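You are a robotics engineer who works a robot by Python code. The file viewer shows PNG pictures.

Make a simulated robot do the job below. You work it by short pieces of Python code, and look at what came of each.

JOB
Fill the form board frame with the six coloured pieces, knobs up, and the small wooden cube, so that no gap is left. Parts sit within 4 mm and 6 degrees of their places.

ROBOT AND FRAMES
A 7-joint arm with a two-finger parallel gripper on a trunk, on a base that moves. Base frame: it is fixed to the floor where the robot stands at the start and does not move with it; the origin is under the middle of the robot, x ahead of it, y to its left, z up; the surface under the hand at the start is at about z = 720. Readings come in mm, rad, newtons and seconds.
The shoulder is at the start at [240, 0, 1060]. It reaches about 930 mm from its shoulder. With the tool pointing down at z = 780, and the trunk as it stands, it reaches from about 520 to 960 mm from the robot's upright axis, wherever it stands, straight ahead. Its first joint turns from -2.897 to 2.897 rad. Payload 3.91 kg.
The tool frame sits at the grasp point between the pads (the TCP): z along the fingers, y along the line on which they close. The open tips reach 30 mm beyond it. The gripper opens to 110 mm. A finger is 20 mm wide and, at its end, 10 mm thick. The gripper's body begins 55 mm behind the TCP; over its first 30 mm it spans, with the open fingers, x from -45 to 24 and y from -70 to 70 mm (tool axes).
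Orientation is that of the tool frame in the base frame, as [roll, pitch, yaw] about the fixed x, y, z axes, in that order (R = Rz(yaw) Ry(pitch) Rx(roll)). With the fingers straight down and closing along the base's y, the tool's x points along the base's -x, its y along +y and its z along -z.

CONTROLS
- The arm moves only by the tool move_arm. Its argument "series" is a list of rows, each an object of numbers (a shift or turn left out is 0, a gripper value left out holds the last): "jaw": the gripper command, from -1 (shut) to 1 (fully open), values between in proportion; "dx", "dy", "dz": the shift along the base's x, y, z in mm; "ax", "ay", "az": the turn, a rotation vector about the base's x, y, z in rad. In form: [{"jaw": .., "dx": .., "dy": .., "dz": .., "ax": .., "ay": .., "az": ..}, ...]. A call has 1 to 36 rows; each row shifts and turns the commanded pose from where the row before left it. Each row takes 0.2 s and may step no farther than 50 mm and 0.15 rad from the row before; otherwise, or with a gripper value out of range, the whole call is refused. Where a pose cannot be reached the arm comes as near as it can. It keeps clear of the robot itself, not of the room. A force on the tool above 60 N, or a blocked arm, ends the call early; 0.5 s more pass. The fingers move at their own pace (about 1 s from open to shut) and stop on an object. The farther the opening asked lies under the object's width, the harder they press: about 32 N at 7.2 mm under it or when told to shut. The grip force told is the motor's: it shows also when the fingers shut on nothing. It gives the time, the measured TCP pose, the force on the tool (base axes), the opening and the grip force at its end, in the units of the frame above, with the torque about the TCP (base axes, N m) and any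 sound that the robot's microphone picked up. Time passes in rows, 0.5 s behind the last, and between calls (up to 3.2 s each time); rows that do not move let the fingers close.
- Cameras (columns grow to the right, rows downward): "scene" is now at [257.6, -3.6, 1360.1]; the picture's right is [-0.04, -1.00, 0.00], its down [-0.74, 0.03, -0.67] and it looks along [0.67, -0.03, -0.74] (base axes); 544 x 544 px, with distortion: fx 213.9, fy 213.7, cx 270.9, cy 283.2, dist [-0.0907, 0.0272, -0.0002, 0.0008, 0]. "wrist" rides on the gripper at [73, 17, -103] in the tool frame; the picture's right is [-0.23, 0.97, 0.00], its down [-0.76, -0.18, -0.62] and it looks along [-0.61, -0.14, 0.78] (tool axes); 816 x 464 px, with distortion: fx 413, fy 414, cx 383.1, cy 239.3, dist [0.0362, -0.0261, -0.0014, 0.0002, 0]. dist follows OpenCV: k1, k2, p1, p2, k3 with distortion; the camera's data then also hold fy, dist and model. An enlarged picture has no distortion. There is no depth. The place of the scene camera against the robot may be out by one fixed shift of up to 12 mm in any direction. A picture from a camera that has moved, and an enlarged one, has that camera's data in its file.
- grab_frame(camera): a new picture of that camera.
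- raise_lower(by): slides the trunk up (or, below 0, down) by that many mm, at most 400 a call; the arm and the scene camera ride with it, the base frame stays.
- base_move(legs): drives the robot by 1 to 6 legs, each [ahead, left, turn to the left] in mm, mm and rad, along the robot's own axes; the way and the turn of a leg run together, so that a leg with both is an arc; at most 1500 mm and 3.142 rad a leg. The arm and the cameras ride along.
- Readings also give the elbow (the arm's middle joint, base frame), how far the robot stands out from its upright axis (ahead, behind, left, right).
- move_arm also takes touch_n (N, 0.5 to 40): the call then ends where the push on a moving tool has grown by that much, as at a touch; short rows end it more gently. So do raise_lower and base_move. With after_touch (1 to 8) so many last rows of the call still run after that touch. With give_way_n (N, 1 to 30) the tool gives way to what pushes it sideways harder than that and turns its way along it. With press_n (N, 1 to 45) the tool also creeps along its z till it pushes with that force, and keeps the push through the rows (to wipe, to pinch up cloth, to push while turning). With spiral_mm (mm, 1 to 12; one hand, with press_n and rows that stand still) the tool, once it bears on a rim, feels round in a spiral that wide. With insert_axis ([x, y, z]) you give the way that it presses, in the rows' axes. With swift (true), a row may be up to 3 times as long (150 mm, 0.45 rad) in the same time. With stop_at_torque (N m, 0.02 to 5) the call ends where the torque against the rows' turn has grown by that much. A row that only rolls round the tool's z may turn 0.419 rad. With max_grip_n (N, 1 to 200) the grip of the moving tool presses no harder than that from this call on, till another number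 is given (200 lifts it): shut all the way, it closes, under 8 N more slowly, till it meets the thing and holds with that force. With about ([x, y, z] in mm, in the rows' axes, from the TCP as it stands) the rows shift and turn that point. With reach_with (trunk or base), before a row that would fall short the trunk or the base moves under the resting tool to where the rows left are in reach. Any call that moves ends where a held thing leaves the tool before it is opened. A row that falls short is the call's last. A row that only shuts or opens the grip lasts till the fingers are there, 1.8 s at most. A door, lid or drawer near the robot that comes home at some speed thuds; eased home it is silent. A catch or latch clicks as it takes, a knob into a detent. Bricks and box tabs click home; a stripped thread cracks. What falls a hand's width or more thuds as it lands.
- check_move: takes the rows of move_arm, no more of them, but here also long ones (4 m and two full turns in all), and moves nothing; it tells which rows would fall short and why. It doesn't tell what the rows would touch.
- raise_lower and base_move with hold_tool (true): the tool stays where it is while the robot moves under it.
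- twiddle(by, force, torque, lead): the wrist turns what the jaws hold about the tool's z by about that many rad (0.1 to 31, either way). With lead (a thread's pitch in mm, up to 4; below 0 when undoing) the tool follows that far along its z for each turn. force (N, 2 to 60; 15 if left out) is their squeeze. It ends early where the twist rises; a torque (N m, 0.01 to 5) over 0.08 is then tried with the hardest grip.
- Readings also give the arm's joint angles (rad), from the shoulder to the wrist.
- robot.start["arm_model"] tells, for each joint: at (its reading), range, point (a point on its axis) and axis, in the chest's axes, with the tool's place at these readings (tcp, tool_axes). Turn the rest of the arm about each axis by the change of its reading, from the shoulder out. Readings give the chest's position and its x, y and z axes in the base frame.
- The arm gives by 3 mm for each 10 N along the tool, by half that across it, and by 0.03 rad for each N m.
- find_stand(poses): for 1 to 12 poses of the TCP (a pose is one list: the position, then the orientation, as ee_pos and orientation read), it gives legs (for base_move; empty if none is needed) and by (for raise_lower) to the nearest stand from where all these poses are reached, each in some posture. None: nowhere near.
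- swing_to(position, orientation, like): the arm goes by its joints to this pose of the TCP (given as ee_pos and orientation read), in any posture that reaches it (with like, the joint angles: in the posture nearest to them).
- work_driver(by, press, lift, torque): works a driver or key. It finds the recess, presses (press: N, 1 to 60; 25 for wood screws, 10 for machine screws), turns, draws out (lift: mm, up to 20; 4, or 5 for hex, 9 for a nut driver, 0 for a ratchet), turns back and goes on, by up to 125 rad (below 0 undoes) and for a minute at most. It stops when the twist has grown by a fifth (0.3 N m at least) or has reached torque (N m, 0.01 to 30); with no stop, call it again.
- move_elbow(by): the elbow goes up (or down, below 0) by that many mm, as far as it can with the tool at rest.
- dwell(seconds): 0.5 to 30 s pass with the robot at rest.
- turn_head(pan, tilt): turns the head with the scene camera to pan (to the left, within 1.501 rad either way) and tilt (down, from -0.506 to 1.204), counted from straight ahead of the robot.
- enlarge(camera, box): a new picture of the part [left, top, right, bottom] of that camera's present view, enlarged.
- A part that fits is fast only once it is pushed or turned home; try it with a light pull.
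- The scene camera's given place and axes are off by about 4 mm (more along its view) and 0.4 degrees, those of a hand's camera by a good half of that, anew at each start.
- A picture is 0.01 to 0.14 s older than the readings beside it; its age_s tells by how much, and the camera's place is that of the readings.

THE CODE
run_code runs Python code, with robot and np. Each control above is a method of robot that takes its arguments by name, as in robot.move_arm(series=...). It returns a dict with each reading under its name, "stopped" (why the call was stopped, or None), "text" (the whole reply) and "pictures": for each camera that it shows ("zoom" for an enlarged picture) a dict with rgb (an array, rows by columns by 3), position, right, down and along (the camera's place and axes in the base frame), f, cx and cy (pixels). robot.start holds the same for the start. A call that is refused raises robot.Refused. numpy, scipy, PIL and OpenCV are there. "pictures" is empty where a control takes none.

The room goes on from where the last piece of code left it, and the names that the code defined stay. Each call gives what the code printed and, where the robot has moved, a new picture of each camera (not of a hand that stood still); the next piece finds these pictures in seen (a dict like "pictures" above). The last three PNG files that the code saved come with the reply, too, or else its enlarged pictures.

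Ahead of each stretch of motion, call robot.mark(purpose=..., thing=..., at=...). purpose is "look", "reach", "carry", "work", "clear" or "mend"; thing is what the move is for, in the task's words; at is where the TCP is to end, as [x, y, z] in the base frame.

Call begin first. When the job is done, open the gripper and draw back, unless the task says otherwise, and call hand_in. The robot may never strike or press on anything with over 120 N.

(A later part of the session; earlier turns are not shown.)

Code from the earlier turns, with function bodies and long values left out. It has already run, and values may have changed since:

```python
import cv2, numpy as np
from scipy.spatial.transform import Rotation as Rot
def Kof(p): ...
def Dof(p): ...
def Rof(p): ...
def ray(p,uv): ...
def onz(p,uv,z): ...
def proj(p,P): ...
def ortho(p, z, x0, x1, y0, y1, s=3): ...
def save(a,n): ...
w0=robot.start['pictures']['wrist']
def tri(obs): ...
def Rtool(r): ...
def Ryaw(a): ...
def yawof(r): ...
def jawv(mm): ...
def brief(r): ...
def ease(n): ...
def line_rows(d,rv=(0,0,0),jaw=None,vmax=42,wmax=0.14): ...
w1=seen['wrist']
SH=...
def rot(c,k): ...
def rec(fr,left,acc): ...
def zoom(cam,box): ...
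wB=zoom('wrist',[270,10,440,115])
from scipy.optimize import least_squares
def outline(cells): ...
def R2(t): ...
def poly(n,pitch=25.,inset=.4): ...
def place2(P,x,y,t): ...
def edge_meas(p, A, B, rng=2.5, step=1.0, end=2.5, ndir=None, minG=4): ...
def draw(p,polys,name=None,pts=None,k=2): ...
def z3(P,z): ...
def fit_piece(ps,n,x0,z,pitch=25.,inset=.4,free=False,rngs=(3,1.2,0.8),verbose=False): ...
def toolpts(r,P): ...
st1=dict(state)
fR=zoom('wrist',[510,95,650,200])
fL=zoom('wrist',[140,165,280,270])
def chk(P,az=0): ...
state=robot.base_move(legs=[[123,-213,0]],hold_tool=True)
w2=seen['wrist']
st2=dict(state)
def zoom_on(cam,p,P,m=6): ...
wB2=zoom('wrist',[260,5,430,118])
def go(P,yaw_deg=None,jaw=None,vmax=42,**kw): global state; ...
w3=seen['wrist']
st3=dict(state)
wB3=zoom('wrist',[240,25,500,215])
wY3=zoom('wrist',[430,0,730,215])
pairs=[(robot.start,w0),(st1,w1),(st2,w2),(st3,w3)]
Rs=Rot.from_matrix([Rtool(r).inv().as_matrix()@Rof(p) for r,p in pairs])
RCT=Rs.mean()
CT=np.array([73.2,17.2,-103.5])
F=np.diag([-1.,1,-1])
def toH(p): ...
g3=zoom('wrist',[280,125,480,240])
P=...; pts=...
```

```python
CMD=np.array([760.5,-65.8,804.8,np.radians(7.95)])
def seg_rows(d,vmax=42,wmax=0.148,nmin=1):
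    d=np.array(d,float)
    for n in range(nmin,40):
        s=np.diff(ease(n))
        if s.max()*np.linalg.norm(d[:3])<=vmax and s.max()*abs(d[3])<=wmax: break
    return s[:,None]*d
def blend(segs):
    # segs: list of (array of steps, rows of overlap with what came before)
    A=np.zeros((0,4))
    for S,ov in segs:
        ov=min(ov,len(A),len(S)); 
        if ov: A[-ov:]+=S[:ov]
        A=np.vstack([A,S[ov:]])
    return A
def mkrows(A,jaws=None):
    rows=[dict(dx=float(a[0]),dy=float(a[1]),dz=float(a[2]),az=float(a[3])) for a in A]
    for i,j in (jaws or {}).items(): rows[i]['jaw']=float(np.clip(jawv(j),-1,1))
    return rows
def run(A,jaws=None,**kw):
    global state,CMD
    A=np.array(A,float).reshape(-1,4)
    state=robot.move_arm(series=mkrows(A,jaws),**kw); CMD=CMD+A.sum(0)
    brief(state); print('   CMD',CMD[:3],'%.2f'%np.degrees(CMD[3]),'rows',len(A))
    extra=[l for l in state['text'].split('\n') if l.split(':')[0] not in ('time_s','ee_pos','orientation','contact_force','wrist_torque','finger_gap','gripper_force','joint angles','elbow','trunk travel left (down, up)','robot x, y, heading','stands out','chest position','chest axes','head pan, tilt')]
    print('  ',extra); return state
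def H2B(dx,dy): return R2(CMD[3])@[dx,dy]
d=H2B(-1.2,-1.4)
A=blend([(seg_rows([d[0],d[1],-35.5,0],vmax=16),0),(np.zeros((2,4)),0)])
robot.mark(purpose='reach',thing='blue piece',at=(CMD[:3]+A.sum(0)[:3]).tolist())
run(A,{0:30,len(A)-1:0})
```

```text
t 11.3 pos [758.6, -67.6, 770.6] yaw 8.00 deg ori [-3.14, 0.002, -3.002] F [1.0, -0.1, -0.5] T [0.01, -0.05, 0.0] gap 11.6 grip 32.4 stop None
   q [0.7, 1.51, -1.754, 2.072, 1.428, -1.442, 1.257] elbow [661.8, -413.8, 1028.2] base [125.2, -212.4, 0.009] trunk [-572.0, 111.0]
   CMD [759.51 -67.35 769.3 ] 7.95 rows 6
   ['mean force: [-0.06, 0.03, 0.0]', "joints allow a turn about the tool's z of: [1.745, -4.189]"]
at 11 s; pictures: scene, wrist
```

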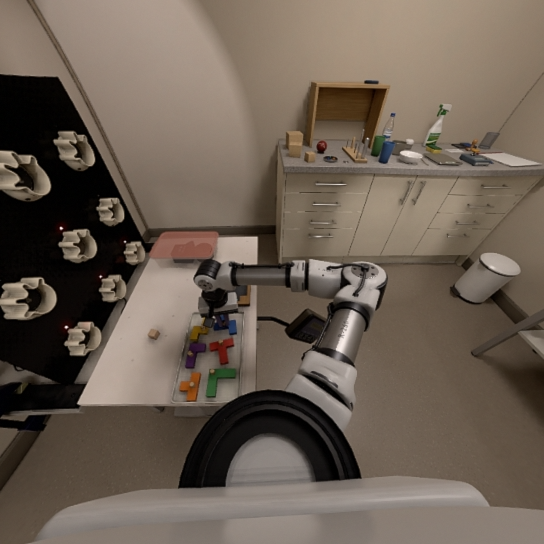

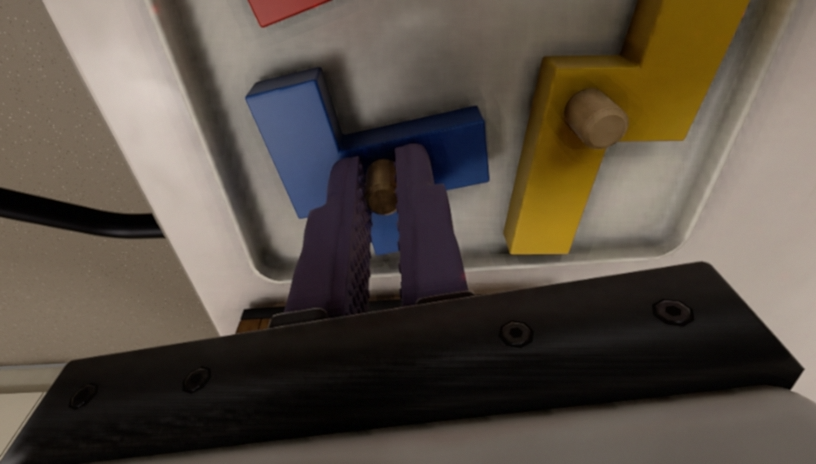

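```python
w4=seen['wrist']
MASK=np.zeros((464,816),np.uint8)
BODY=np.array([(66,355),(710,256),(812,368),(816,464),(0,464),(0,448)])
cv2.fillPoly(MASK,[BODY],1); MASKB=MASK.copy()
cv2.fillPoly(MASK,[np.array([(331,153),(392,150),(392,140),(428,139),(440,181),(451,185),(476,300),(268,325),(268,308),(283,305),(304,207),(322,199)])],1)
RAWH=toH(w4)
def masked(p,uv,M):
    d=ray(p,uv)@Rof(p); q,_=cv2.projectPoints(d,np.zeros(3),np.zeros(3),Kof(RAWH),Dof(RAWH)); q=np.round(q.reshape(-1,2)).astype(int)
    return M[np.clip(q[:,1],0,463),np.clip(q[:,0],0,815)]>0
PITCH=25.9; INSET=0.45; TH=14.
def pose6(x,P):
    # x: x,y,z,yaw,tilt about x,tilt about y
    return (Rot.from_rotvec([x[4],x[5],0])*Rot.from_rotvec([0,0,x[3]])).apply(P)+x[:3]
def piece_segs(n,pitch=None,inset=None):
    P=z3(poly(n,pitch or PITCH,INSET if inset is None else inset),0); return np.stack([P,np.roll(P,-1,0)],1)
def collect(ps,S,rng,M,occ=None,minG=3,end=2.0):
    obs=[]
    for p in ps:
        for i,(a,b) in enumerate(S):
            m=edge_meas(p,a,b,rng,step=0.7,end=end,minG=minG)
            if len(m) and M is not None: m=m[~masked(p,m[:,2:4],M)]
            if len(m) and occ is not None:
                k=np.ones(len(m),bool)
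                for hull in occ:
                    h=cv2.convexHull(proj(p,hull).astype(np.float32))
                    k&=np.array([cv2.pointPolygonTest(h,(float(u),float(v)),True)<-3 for u,v in m[:,2:4]])
                m=m[k]
            if len(m)>3: obs.append((p,i,m[:,2:4],ray(p,m[:,2:4])))
    return obs
def edge_res(p,a,b,d):
    # signed offset (mm, outward) of the rays' hits on the edge's level
    u=(b-a)/np.linalg.norm(b-a); n=np.cross(u,[0,0,1.]); n/=np.linalg.norm(n); up=np.cross(n,u)
    t=((a-p['position'])@up)/(d@up); return (p['position']+d*t[:,None]-a)@n
def facing(p,a,b): return np.cross(b-a,[0,0,1.])@(p['position']-a)>0
def fit6(ps,segs,x0,sig,M=None,occ=None,rngs=(3,1.5,0.9),wnear=0.35,verbose=True,minG=3):
    x0=np.array(x0,float); x=x0.copy(); sig=np.array(sig,float)
    SS=lambda x: pose6(x,segs.reshape(-1,3)).reshape(-1,2,3)
    for rng in rngs:
        obs=collect(ps,SS(x),rng,M,occ,minG); S=SS(x); W=[wnear if facing(p,*S[i]) else 1. for p,i,_,_ in obs]
        def res(x,sep=False):
            S=SS(x); r=[edge_res(p,*S[i],d) for p,i,_,d in obs]
            if sep: return r
            return np.r_[np.concatenate([w*np.sign(q)*np.sqrt(np.log1p((q/.15)**2))*.25 for w,q in zip(W,r)]),(x-x0)/sig]
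        x=least_squares(res,x,x_scale=[1,1,1,.02,.02,.02]).x
    if verbose: print('   ',[(i,'n' if w<1 else 's',len(r),round(float(np.median(r)),2)) for (p,i,_,_),r,w in zip(obs,res(x,True),W)])
    return x,SS(x),obs
def show(x): return 'xyz %.2f %.2f %.2f yaw %.2f tilt %.2f %.2f'%(*x[:3],*np.degrees(x[3:6]))
def ptsof(obs,p): 
    L=[o[2] for o in obs if o[0] is p]; return np.vstack(L) if L else None
h4=toH(zoom('wrist',[225,55,515,265]))
for sig in ([9,9,9,1,1e-4,1e-4],[9,9,9,1,.02,.02]):
    x,S,obs=fit6([h4],piece_segs('blue'),[0.7,0,-31.5,0,0,0],sig,MASK); print(show(x))
    x3,S3,o3=fit6([toH(wB3)],piece_segs('blue'),[-0.5,-1.6,-67,0,0,0],sig); print(show(x3))
draw(h4,list(S),'a.png',ptsof(obs,h4))
```

```text
[(0, 's', 68, 0.0), (5, 's', 17, 0.01), (6, 's', 31, -0.01), (7, 'n', 66, -0.37), (8, 'n', 32, -0.71), (9, 'n', 31, -0.52)]
xyz 2.38 -0.34 -33.20 yaw 0.20 tilt -0.00 -0.00
    [(0, 's', 68, -0.0), (1, 's', 24, 0.0), (2, 's', 32, 0.05), (3, 's', 31, -0.0), (4, 'n', 32, 0.1), (5, 's', 16, 0.1), (6, 's', 31, -0.0), (7, 'n', 69, 0.05), (8, 'n', 32, -0.68), (9, 'n', 31, 0.05)]
xyz -0.41 -1.56 -67.12 yaw 0.02 tilt 0.00 0.00
    [(0, 's', 68, 0.01), (5, 's', 18, -0.04), (6, 's', 31, -0.0), (7, 'n', 64, -0.3), (8, 'n', 32, -0.7), (9, 'n', 31, -0.19)]
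xyz 2.66 -0.28 -33.36 yaw 0.22 tilt -0.40 0.06
    [(0, 's', 68, -0.0), (1, 's', 23, 0.05), (2, 's', 32, 0.05), (3, 's', 31, -0.0), (4, 'n', 32, 0.08), (5, 's', 16, 0.05), (6, 's', 31, -0.0), (7, 'n', 69, 0.1), (8, 'n', 32, -0.65), (9, 'n', 31, 0.05)]
xyz -0.41 -1.58 -67.08 yaw 0.06 tilt 0.21 0.06
at 11 s; pictures: a.png
```

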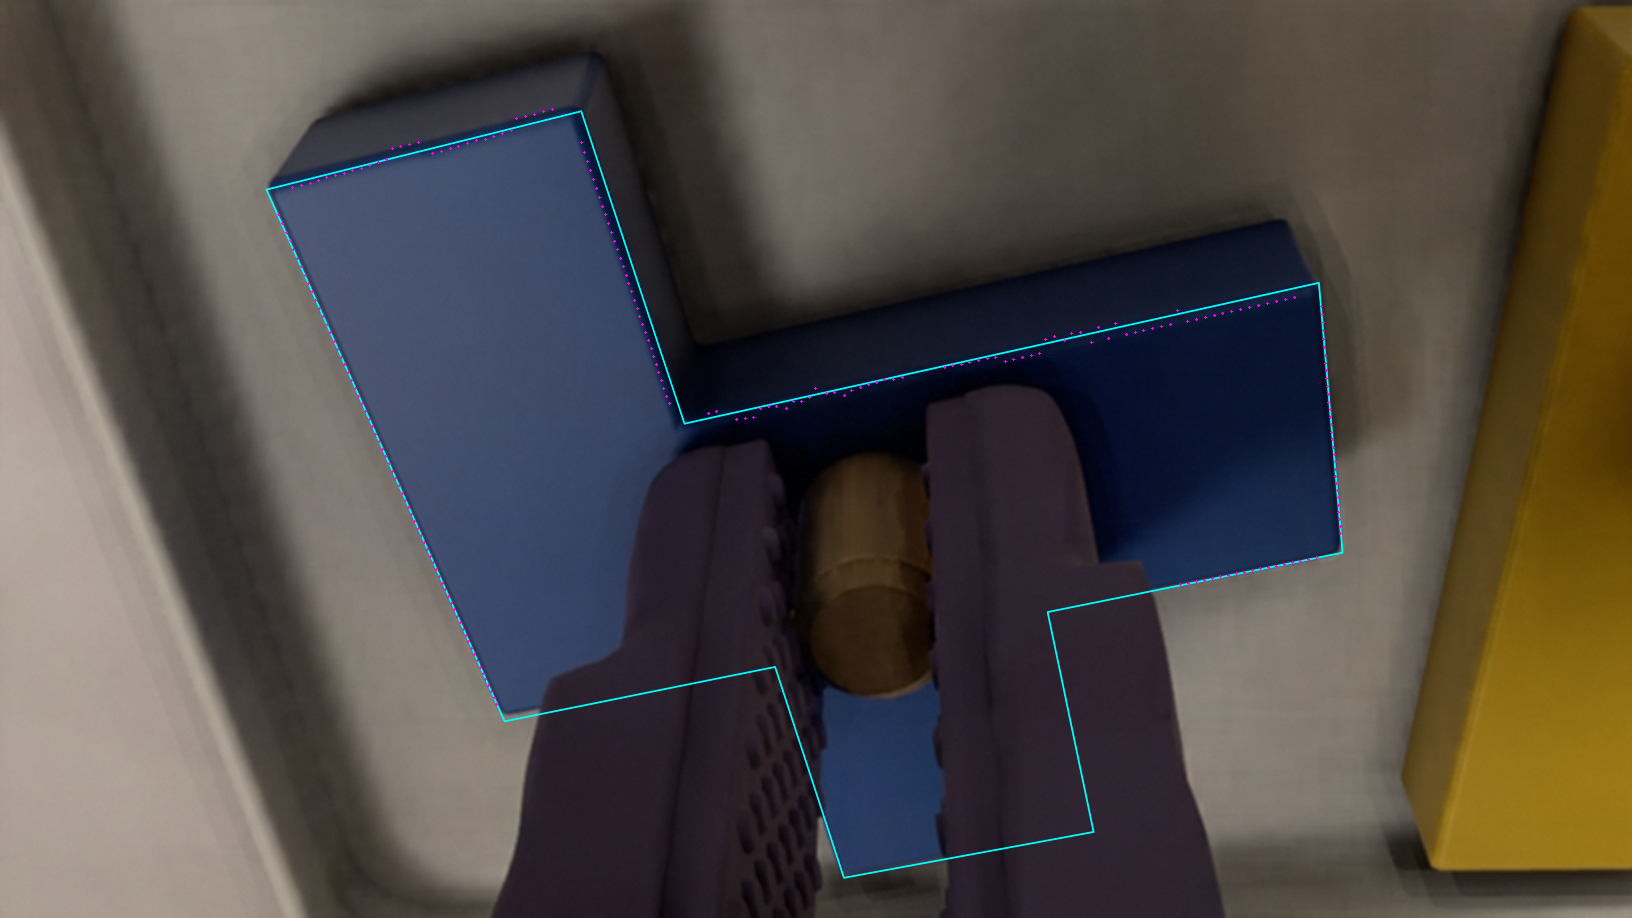

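```python
def carry(T,yaw_deg,zc,zmid=None,up_ov=1,dn_ov=2,vmax=42):
    T=np.array(T,float)
    up=seg_rows([0,0,zc-CMD[2],0],vmax=22)
    mid=seg_rows([T[0]-CMD[0],T[1]-CMD[1],0,np.radians(yaw_deg)-CMD[3]],vmax=vmax)
    dn=seg_rows([0,0,T[2]-zc,0],vmax=16,nmin=3)
    return blend([(up,0),(mid,up_ov),(dn,dn_ov)])
T=[898.2,-100.5,791]
A=carry(T,179.9,CMD[2]+48)
print(len(A),robot.check_move(series=mkrows(A))['text'])
robot.mark(purpose='carry',thing='blue piece',at=T)
run(A)
```

```text
26 every row is in reach
t 16.8 pos [899.1, -99.6, 791.1] yaw 180.00 deg ori [-3.14, 0.0, 0.0] F [-0.7, -0.4, -0.7] T [0.03, 0.03, -0.05] gap 11.6 grip 31.9 stop None
   q [0.611, 1.543, -1.693, 1.613, 1.538, -1.45, -2.128] elbow [683.2, -382.6, 1040.5] base [125.2, -212.4, 0.009] trunk [-572.0, 111.0]
   CMD [ 898.2 -100.5  791. ] 179.90 rows 26
   ["joints allow a turn about the tool's z of: [5.061, -0.873]"]
at 17 s; pictures: scene, wrist
```

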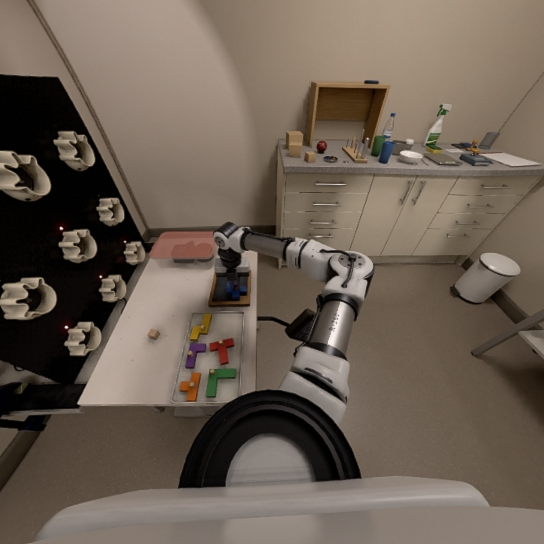

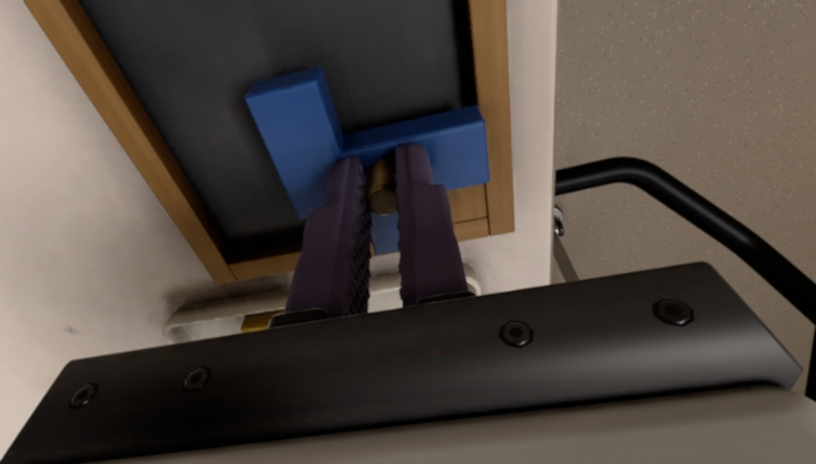

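```python
w5=seen['wrist']
def frame_segs(p=None,c=1.3,t=11.75,b=None):
    p=p or PITCH; L=6*p+c; W=5*p+c; b=b or p-0.1
    s=[((0,b),(0,W)),((0,W),(L,W)),((L,W),(L,0)),((L,0),(b,0)),((b,0),(b,b)),((b,b),(0,b)),
       ((-t,-t),(L+t,-t)),((L+t,-t),(L+t,W+t)),((L+t,W+t),(-t,W+t)),((-t,W+t),(-t,-t))]
    S=np.array([[[*a,0],[*b_,0]] for a,b_ in s],float); S[...,0]-=c/2+p/2; S[...,1]-=c/2+p/2
    return S   # origin: centre of cell (0,0), on the rim's level
def prism(n,x,h=TH):
    hs=[]
    for a,b in SH[n]:
        q=np.array([[a+i*.5,b+j*.5] for i in(-1,1) for j in(-1,1)])*PITCH
        hs.append(pose6(x,np.vstack([z3(q,0),z3(q,-h)])))
    return hs
def tiles():
    return [toH(zoom('wrist',b)) for b in ([225,55,515,265],[10,0,330,300],[400,0,640,260])]
H5=tiles()
xp,Sp,op=fit6(H5[:1],piece_segs('blue'),[2.4,-.3,-33.2,0,0,0],[9,9,9,1,.01,.01],MASK); print('piece',show(xp))
xf0=[2.4+PITCH,-.3+PITCH,-53,np.pi,0,0]
for sig in ([9,9,9,1,1e-4,1e-4],[9,9,9,1,.02,.02]):
    xf,Sf,of=fit6(H5[1:],frame_segs(),xf0,sig,MASK,prism('blue',xp),rngs=(4,3,1.5,.9),wnear=.6); print('frame',show(xf))
draw(H5[0],list(Sp)+list(Sf),'a.png',ptsof(op,H5[0]))
save(np.vstack([draw(h,list(Sf),None,ptsof(of,h)) for h in H5[1:]]),'b.png')
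```

```text
[(0, 's', 68, 0.0), (5, 's', 17, 0.0), (6, 's', 31, 0.0), (7, 'n', 68, 0.05), (8, 'n', 32, 0.0), (9, 'n', 31, -0.04)]
piece xyz 2.17 -0.33 -32.99 yaw -0.00 tilt 0.01 -0.04
    [(0, 'n', 48, -0.41), (1, 'n', 168, 0.1), (8, 's', 188, 0.05), (9, 's', 61, -0.14), (3, 'n', 48, -0.05), (6, 's', 137, 0.0), (9, 's', 32, 0.1)]
frame xyz 31.85 25.38 -52.43 yaw 180.11 tilt 0.00 0.00
    [(0, 'n', 48, -0.4), (1, 'n', 168, 0.15), (8, 's', 188, 0.0), (9, 's', 61, -0.05), (3, 'n', 48, 0.0), (6, 's', 137, 0.0), (9, 's', 31, 0.0)]
frame xyz 32.12 25.35 -52.54 yaw 180.05 tilt 0.03 0.28
at 17 s; pictures: a.png, b.png
```

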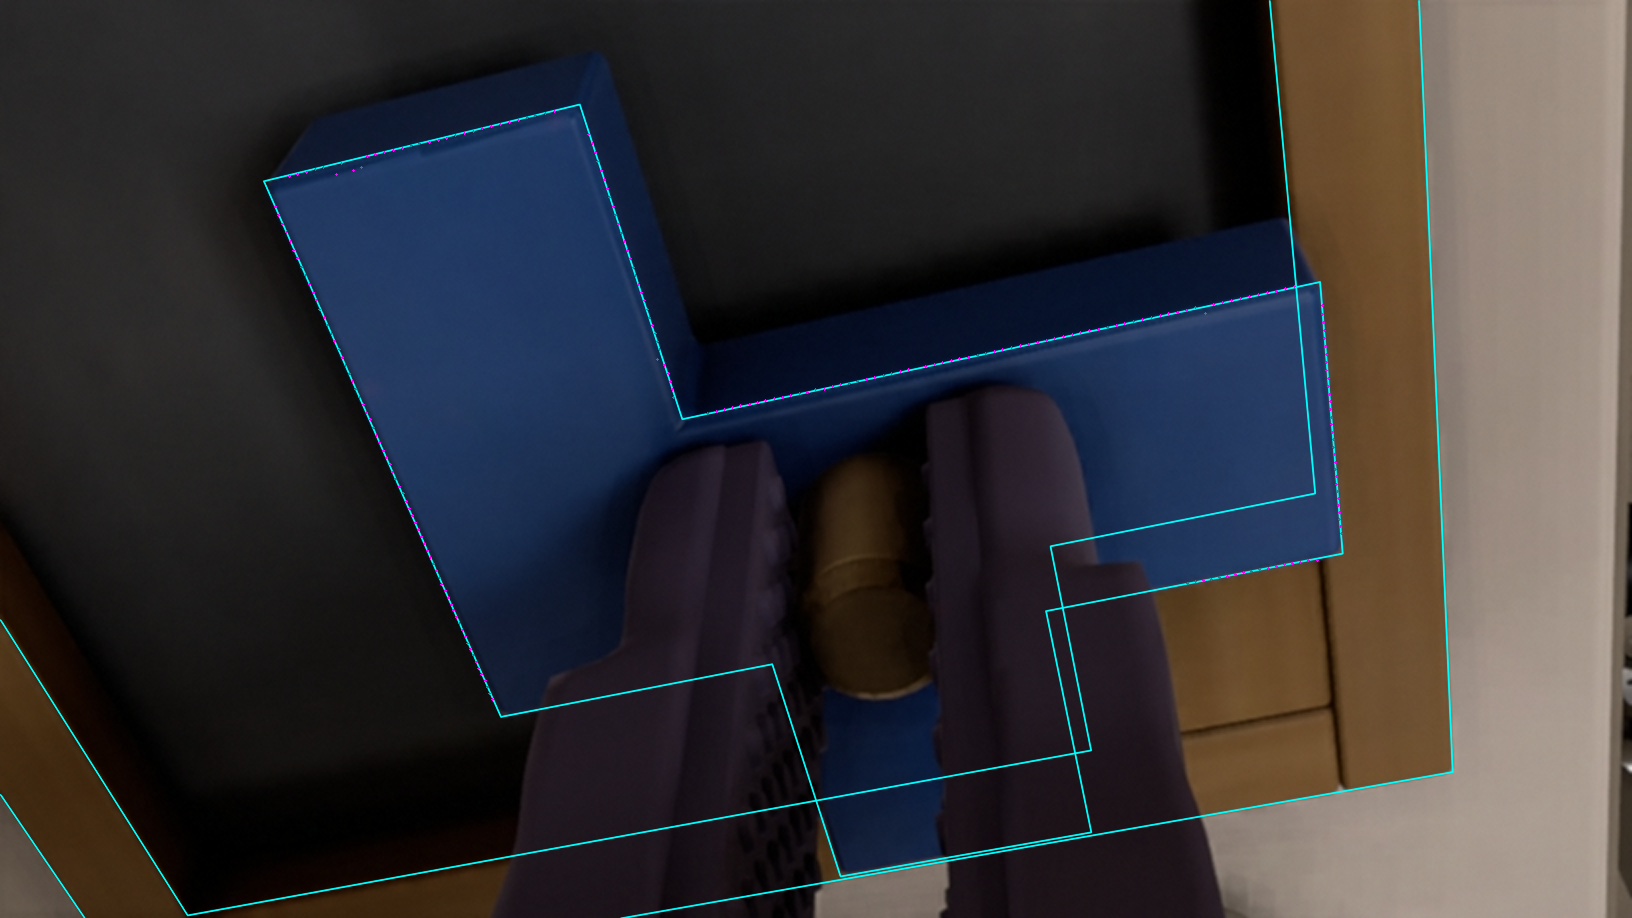

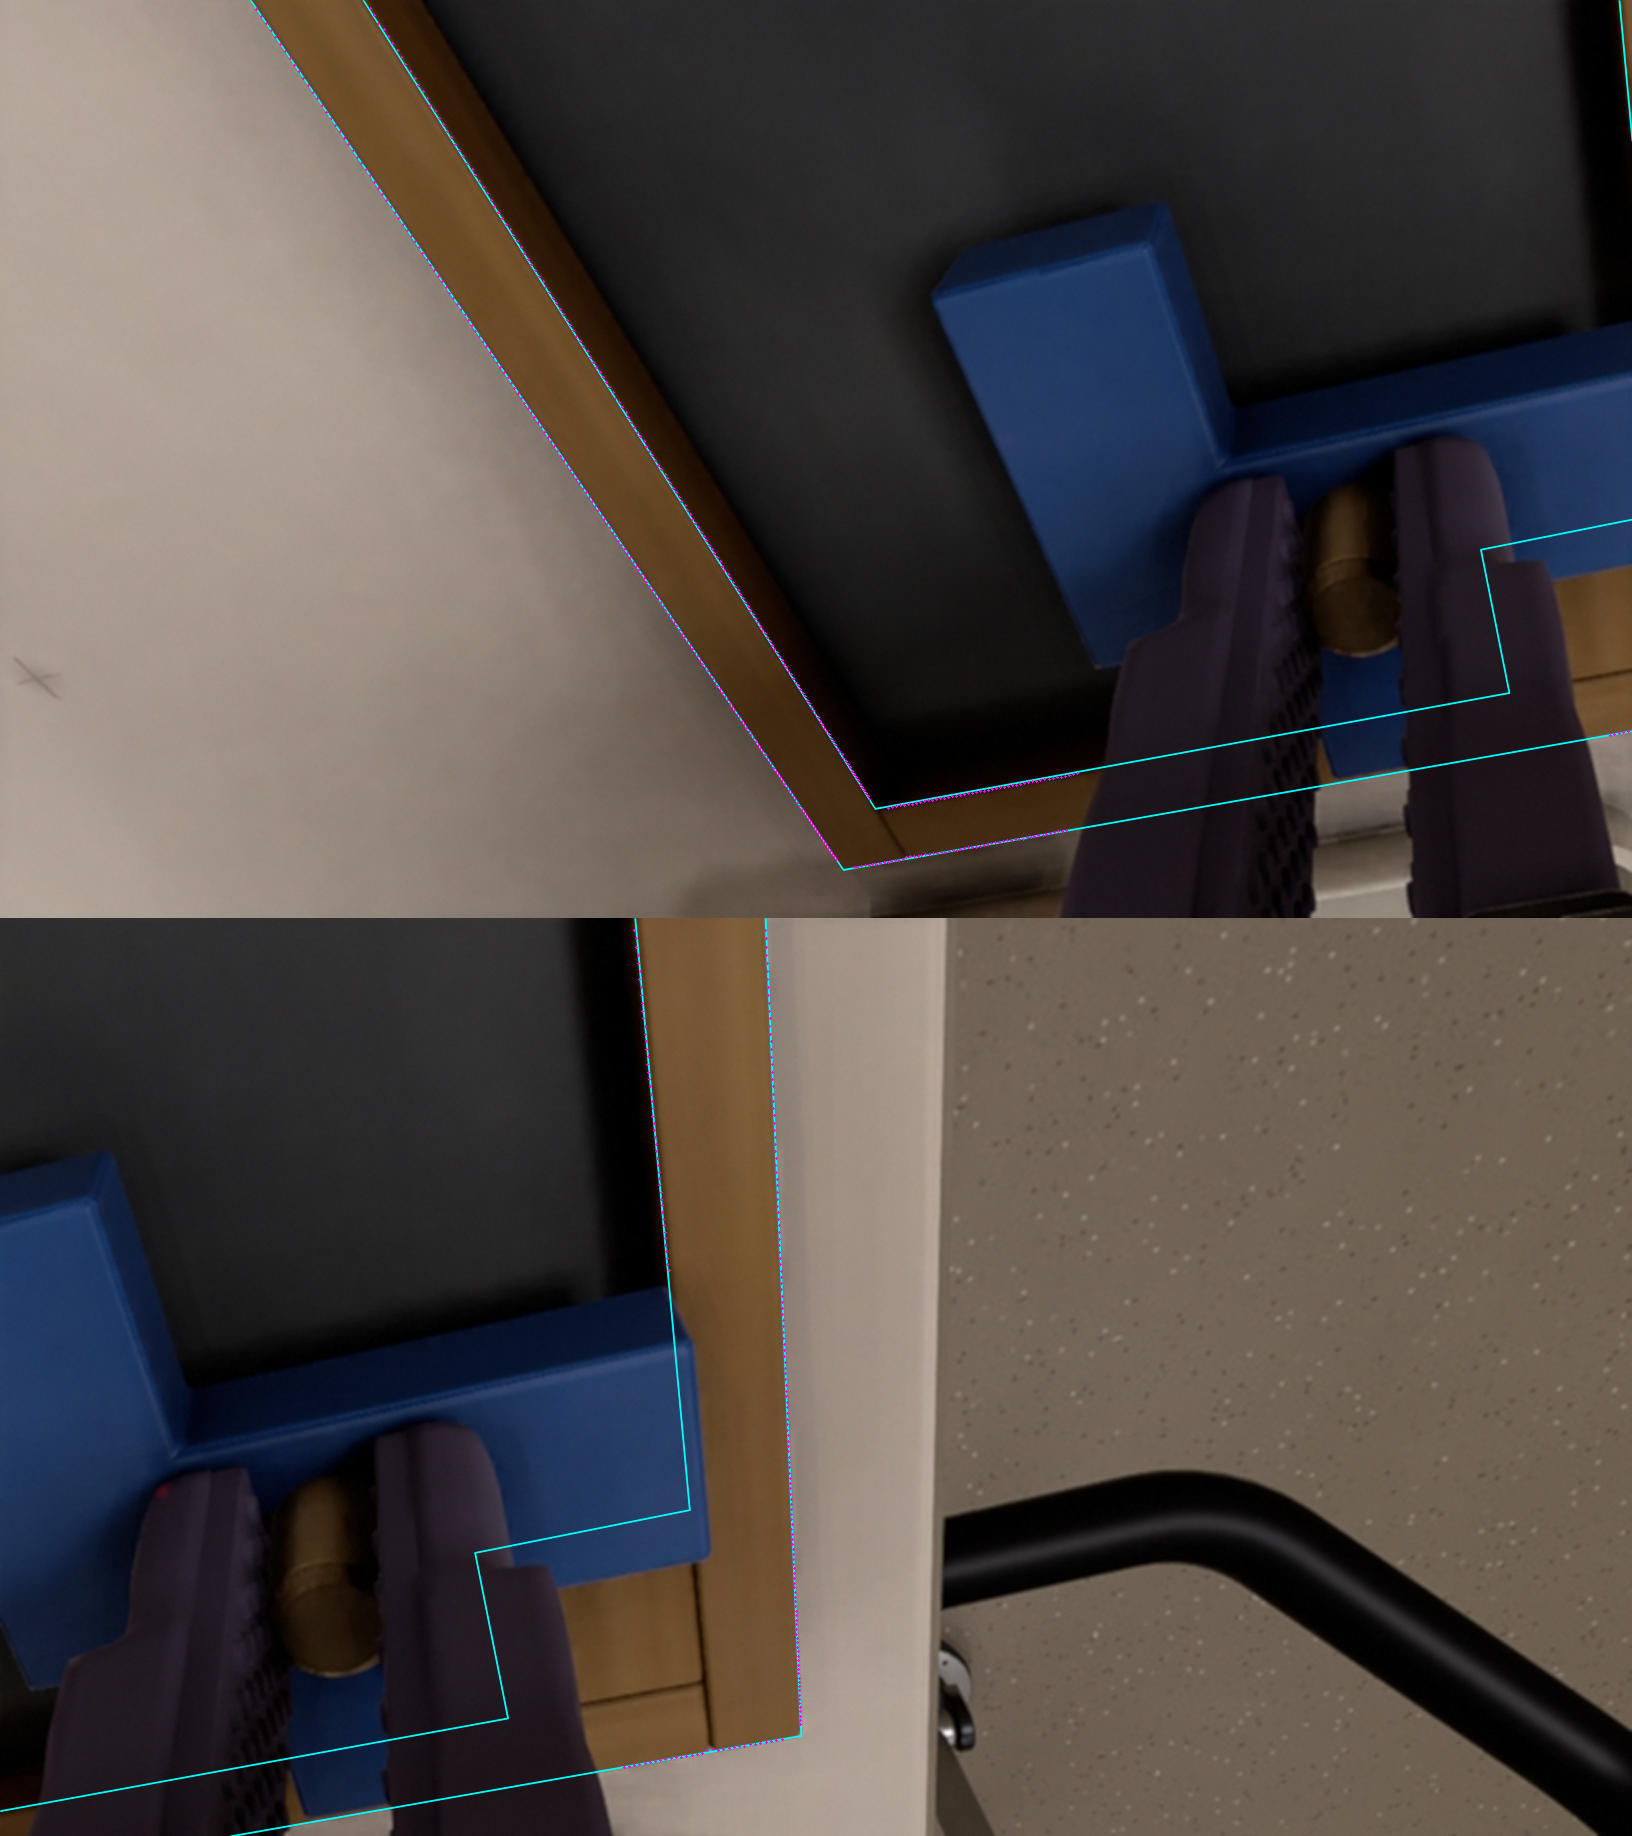

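```python
d=H2B(3.5,-0.5)
A=np.array([[d[0]*.6,d[1]*.6,-1,0],[d[0]*.4,d[1]*.4,-1.5,0]]+[[0,0,-z,0] for z in (1.5,1.5,2,3,2.5,1.5,1,1,.8,.7)])
robot.mark(purpose='carry',thing='blue piece',at=(CMD[:3]+[d[0],d[1],-16]).tolist())
run(A,touch_n=4)
H6=tiles()
xp,Sp,op=fit6(H6[:1],piece_segs('blue'),xp,[9,9,9,1,.01,.01],MASK); print('piece',show(xp))
xf,Sf,of=fit6(H6[1:],frame_segs(),[28.5,25.9,-36.5,np.pi,0,0],[9,9,9,1,.005,.005],MASK,prism('blue',xp),rngs=(4,3,1.5,.9),wnear=.6); print('frame',show(xf))
draw(H6[0],list(Sp)+list(Sf),'a.png',ptsof(op,H6[0]))
```

```text
t 19.6 pos [895.2, -99.3, 776.6] yaw 180.00 deg ori [-3.14, 0.001, 0.0] F [-0.8, -0.5, 0.4] T [-0.02, 0.03, 0.0] gap 11.6 grip 32.0 stop stopped in row 11: the force on the tool changed by as much as was asked; the commanded pose now lies on the row's line, as far along as the tool got
   q [0.614, 1.52, -1.707, 1.62, 1.513, -1.436, -2.119] elbow [679.2, -386.0, 1034.2] base [125.2, -212.4, 0.009] trunk [-571.0, 112.0]
   CMD [894.7  -99.99 773.  ] 179.90 rows 12
   ["joints allow a turn about the tool's z of: [5.236, -0.873]", "stopped in row 11: the force on the tool changed by as much as was asked; the commanded pose now lies on the row's line, as far along as the tool got"]
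    [(0, 's', 68, -0.0), (5, 's', 18, -0.0), (6, 's', 31, 0.01), (7, 'n', 68, 0.05), (8, 'n', 32, -0.05), (9, 'n', 31, -0.04)]
piece xyz 2.14 -0.25 -32.85 yaw 0.01 tilt 0.03 -0.06
    [(0, 'n', 51, -0.4), (1, 'n', 166, 0.15), (8, 's', 186, 0.0), (9, 's', 56, -0.05), (3, 'n', 52, 0.0), (6, 's', 135, 0.0), (9, 's', 33, 0.0)]
frame xyz 28.36 26.09 -38.22 yaw 180.14 tilt 0.09 0.21
at 20 s; pictures: scene, wrist, a.png
```

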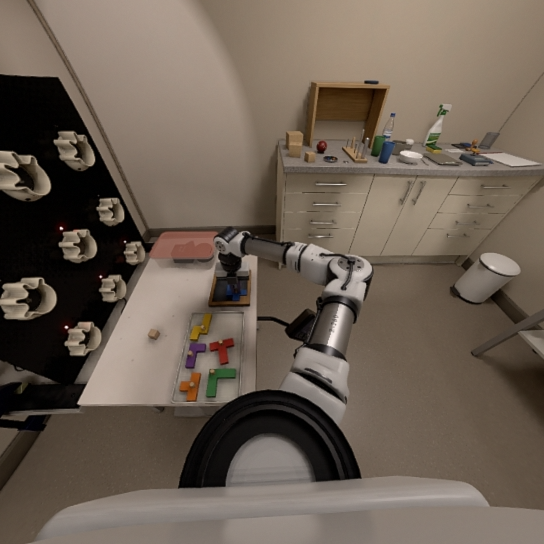

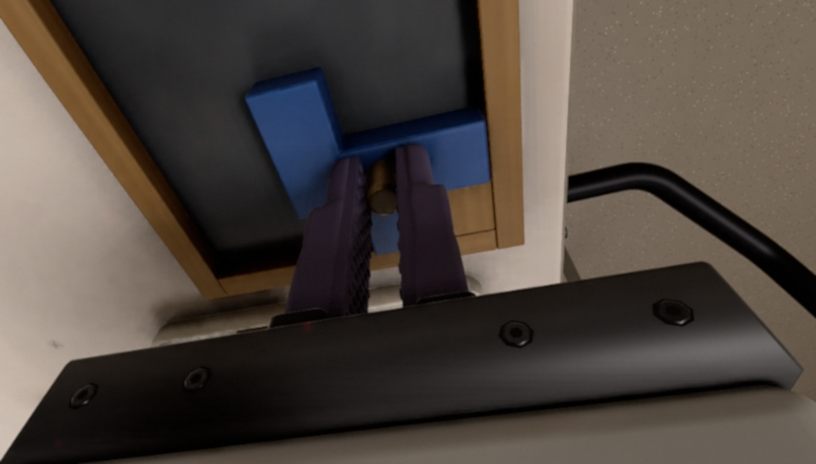

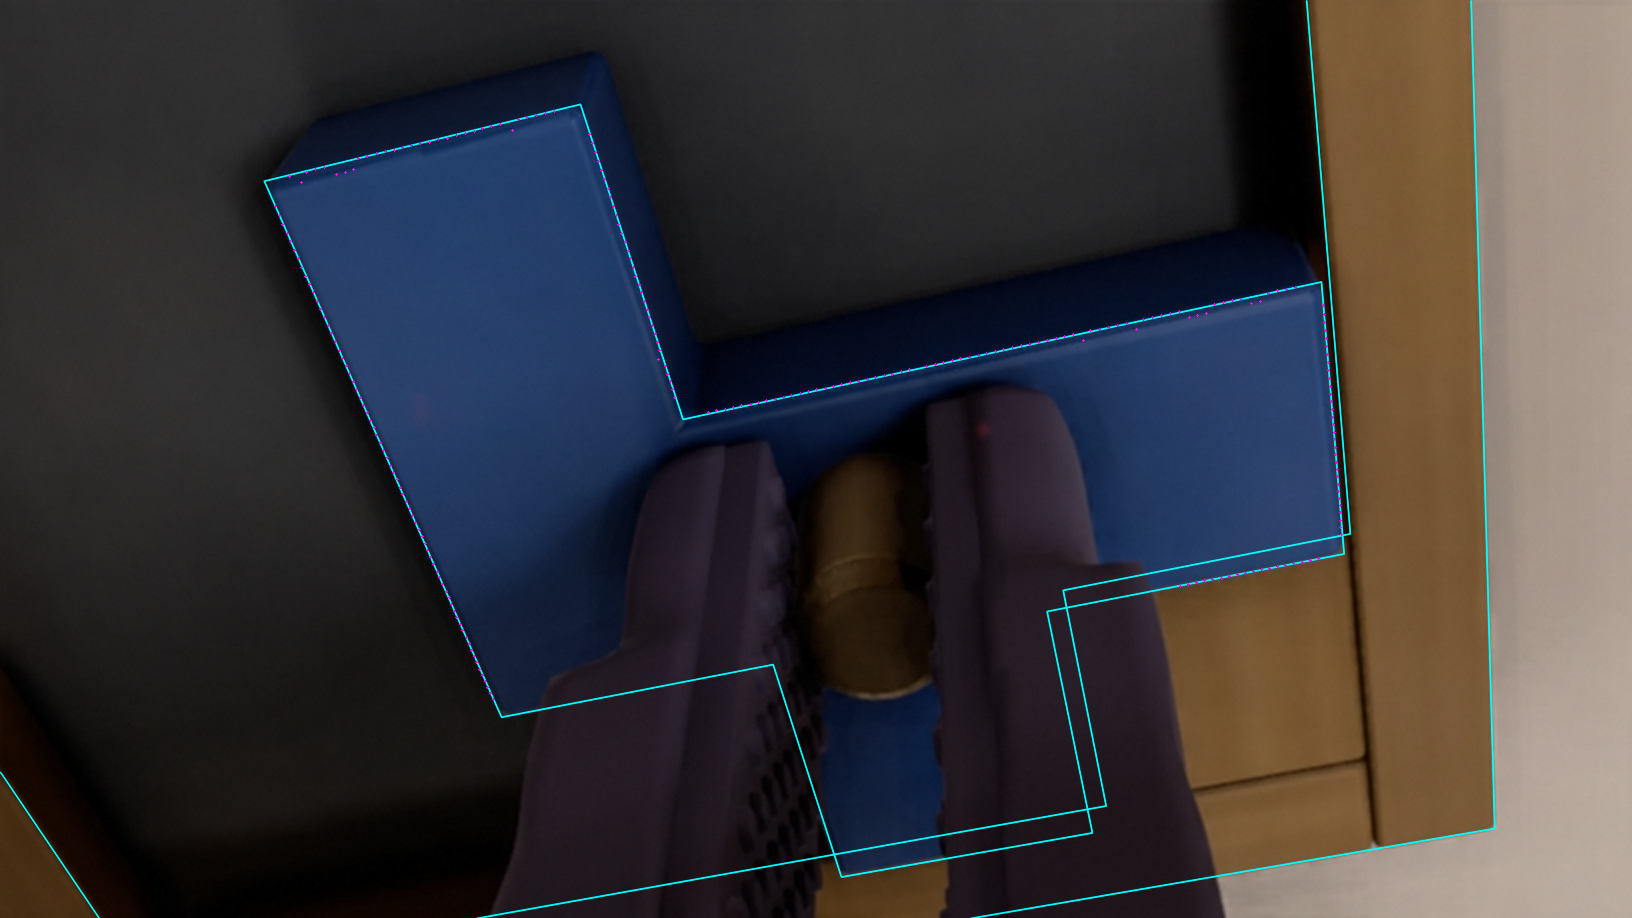

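```python
CMD[2]=776.6
d=H2B(0.6,0.75)
robot.mark(purpose='carry',thing='blue piece',at=(CMD[:3]+[d[0],d[1],-.4]).tolist())
run([[d[0],d[1],-.4,0]])
xp,Sp,op=fit6(tiles()[:1],piece_segs('blue'),xp,[9,9,9,1,.01,.01],MASK); print('piece',show(xp))
H7=tiles(); xf,Sf,of=fit6(H7[1:],frame_segs(),xf,[9,9,9,1,.005,.005],MASK,prism('blue',xp),rngs=(2,1.5,.9),wnear=.6); print('frame',show(xf))
def leave(T,yaw_deg,zc=812,jaw0=24,jaw1=36):
    B=carry(T,yaw_deg,zc,up_ov=1,dn_ov=3)
    A=np.vstack([np.zeros((1,4)),B]); return A,{0:jaw0,4:jaw1}
T=[597.5,-53,805]
A,J=leave(T,90)
c=robot.check_move(series=mkrows(A,J))['text']; print(len(A),c)
if c.startswith('every'):
    robot.mark(purpose='clear',thing='blue piece',at=(CMD[:3]+[0,0,35]).tolist())
    run(A[:1],{0:J[0]})
    robot.mark(purpose='reach',thing='green piece',at=T)
    run(A[1:],{3:36})
```

```text
t 19.9 pos [894.2, -99.6, 778.5] yaw -179.89 deg ori [-3.14, 0.001, 0.002] F [0.1, -0.4, 0.1] T [0.02, -0.01, 0.05] gap 11.6 grip 31.8 stop None
   q [0.618, 1.52, -1.707, 1.625, 1.511, -1.436, -2.117] elbow [679.2, -385.5, 1034.9] base [125.2, -212.4, 0.009] trunk [-571.0, 112.0]
   CMD [ 894.1  -100.74  776.2 ] 179.90 rows 1
   ["joints allow a turn about the tool's z of: [5.236, -0.873]"]
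    [(0, 's', 68, -0.0), (5, 's', 18, 0.0), (6, 's', 31, 0.0), (7, 'n', 68, 0.05), (8, 'n', 32, -0.0), (9, 'n', 31, -0.05)]
piece xyz 2.17 -0.29 -32.92 yaw 0.02 tilt 0.06 -0.09
    [(0, 'n', 53, -0.41), (1, 'n', 165, 0.15), (8, 's', 185, 0.0), (9, 's', 62, -0.04), (3, 'n', 48, -0.0), (6, 's', 134, 0.0), (9, 's', 32, -0.0)]
frame xyz 27.54 25.22 -38.26 yaw 180.11 tilt 0.09 0.19
15 every row is in reach
t 20.9 pos [894.4, -100.2, 777.5] yaw -179.89 deg ori [-3.14, 0.001, 0.002] F [0.7, 0.4, -0.4] T [0.04, 0.02, -0.01] gap 23.6 grip 0.1 stop None
   q [0.618, 1.518, -1.709, 1.625, 1.511, -1.435, -2.117] elbow [680.1, -386.2, 1030.3] base [125.2, -212.4, 0.009] trunk [-571.0, 112.0]
   CMD [ 894.1  -100.74  776.2 ] 179.90 rows 1
   ['mean force: [0.08, 0.11, 0.3]', "joints allow a turn about the tool's z of: [5.236, -0.873]"]
t 24.1 pos [597.7, -51.8, 805.5] yaw 90.10 deg ori [-3.138, 0.001, -1.569] F [-0.6, -0.4, 1.1] T [-0.01, -0.04, -0.01] gap 35.2 grip 0.0 stop None
   q [0.684, 1.501, -1.721, 2.527, 1.403, -1.541, 0.288] elbow [667.4, -406.1, 1024.2] base [125.2, -212.4, 0.009] trunk [-571.0, 112.0]
   CMD [597.5 -53.  805. ] 90.00 rows 14
   ["joints allow a turn about the tool's z of: [2.793, -3.316]"]
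at 24 s; pictures: scene, wrist, 082_zoom.png, 083_zoom.png, 084_zoom.png
```

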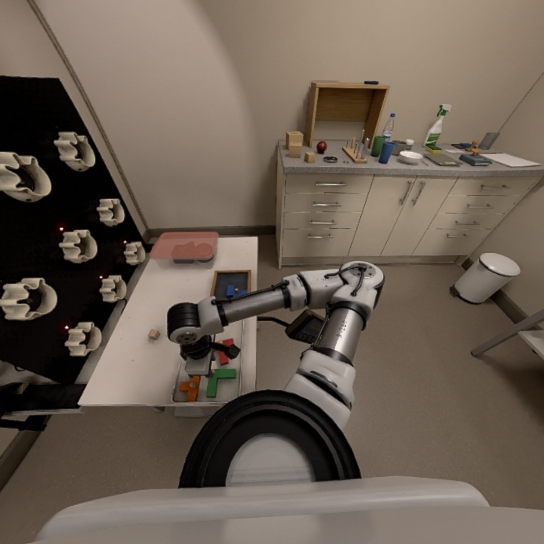

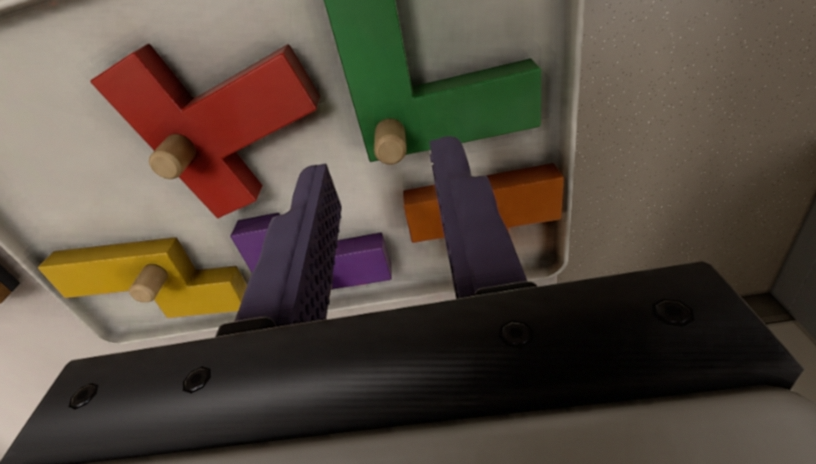

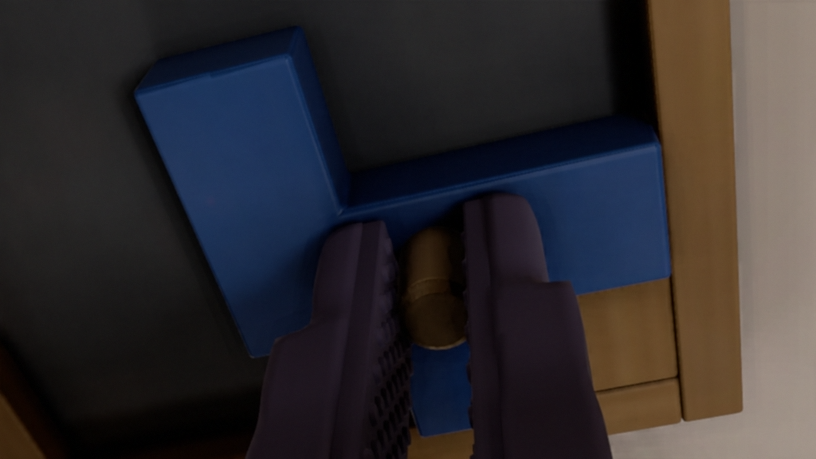

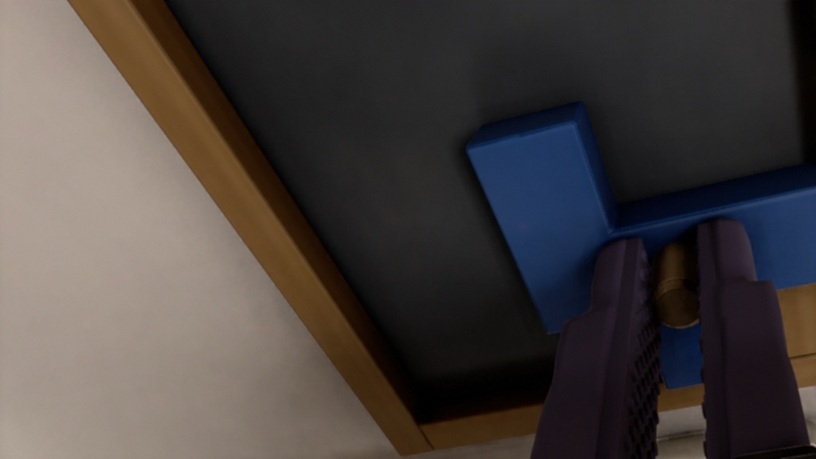

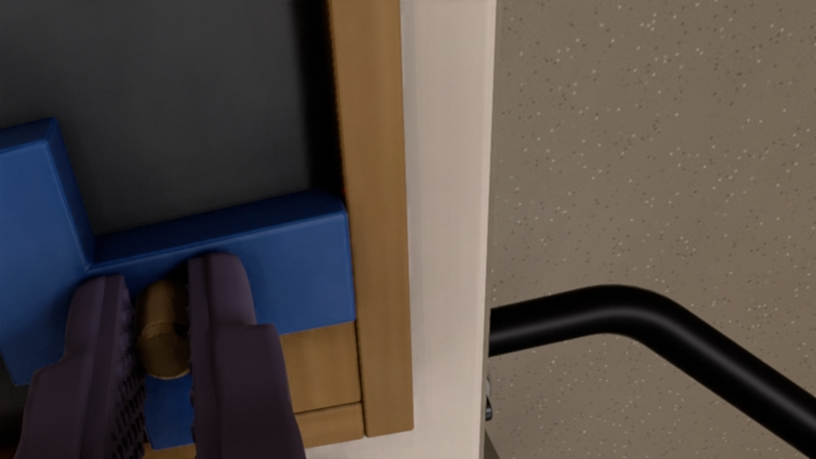

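```python
MASKO=MASKB.copy()
cv2.fillPoly(MASKO,[np.array([(303,162),(328,160),(346,205),(332,322),(214,338),(214,322),(235,316),(266,215),(288,207)]),np.array([(426,138),(462,132),(475,172),(492,173),(542,288),(452,300)])],1)
def at_hover(n,th_H,x0=(0,0,-67),box=None,M=None,name='a.png',rngs=(6,4,2,1.2,.9)):
    P=pose6(np.array([*x0,th_H,0,0]),z3(poly(n,PITCH,INSET),0))
    h=toH(zoom_on('wrist',RAWH,np.vstack([P,P-[0,0,14]]),m=22))
    x,S,o=fit6([h],piece_segs(n),[*x0,th_H,0,0],[9,9,3,1,.004,.004],MASKO if M is None else M,rngs=rngs); print(n,show(x))
    if name: draw(h,list(S),name,ptsof(o,h))
    return x,h
xg,hg=at_hover('green',-np.pi/2,(0,2,-67.5))
def H2base(x): 
    q=CMD[:2]+H2B(x[0],x[1]); return np.array([q[0],q[1],CMD[2]+x[2],np.degrees(CMD[3]+x[3])])
print(H2base(xg))
q=R2(-CMD[3])@(np.array([688.5,-66.5])-CMD[:2])
xr,hr=at_hover('red',np.radians(13.6-90),(q[0],q[1],-67.5),name='b.png'); print(H2base(xr))
sF3=zoom('scene',[185,245,275,335]); save(sF3['rgb'],'c.png')
```

```text
[(0, 'n', 69, -0.5), (1, 'n', 49, 0.4), (3, 's', 93, -0.0), (4, 's', 73, -0.0), (5, 's', 31, -0.01)]
green xyz 2.19 2.50 -68.57 yaw -89.95 tilt 0.05 0.03
[595.   -50.81 736.43   0.05]
    [(0, 'n', 69, 0.1), (1, 'n', 32, -0.55), (2, 's', 31, -0.0), (3, 's', 95, -0.0), (4, 's', 31, -0.05), (5, 'n', 32, -0.25), (6, 's', 69, 0.0), (7, 'n', 31, -0.6)]
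red xyz -11.64 -90.87 -69.32 yaw -76.44 tilt 0.05 0.14
[688.37 -64.64 735.68  13.56]
at 24 s; pictures: a.png, b.png, c.png
```

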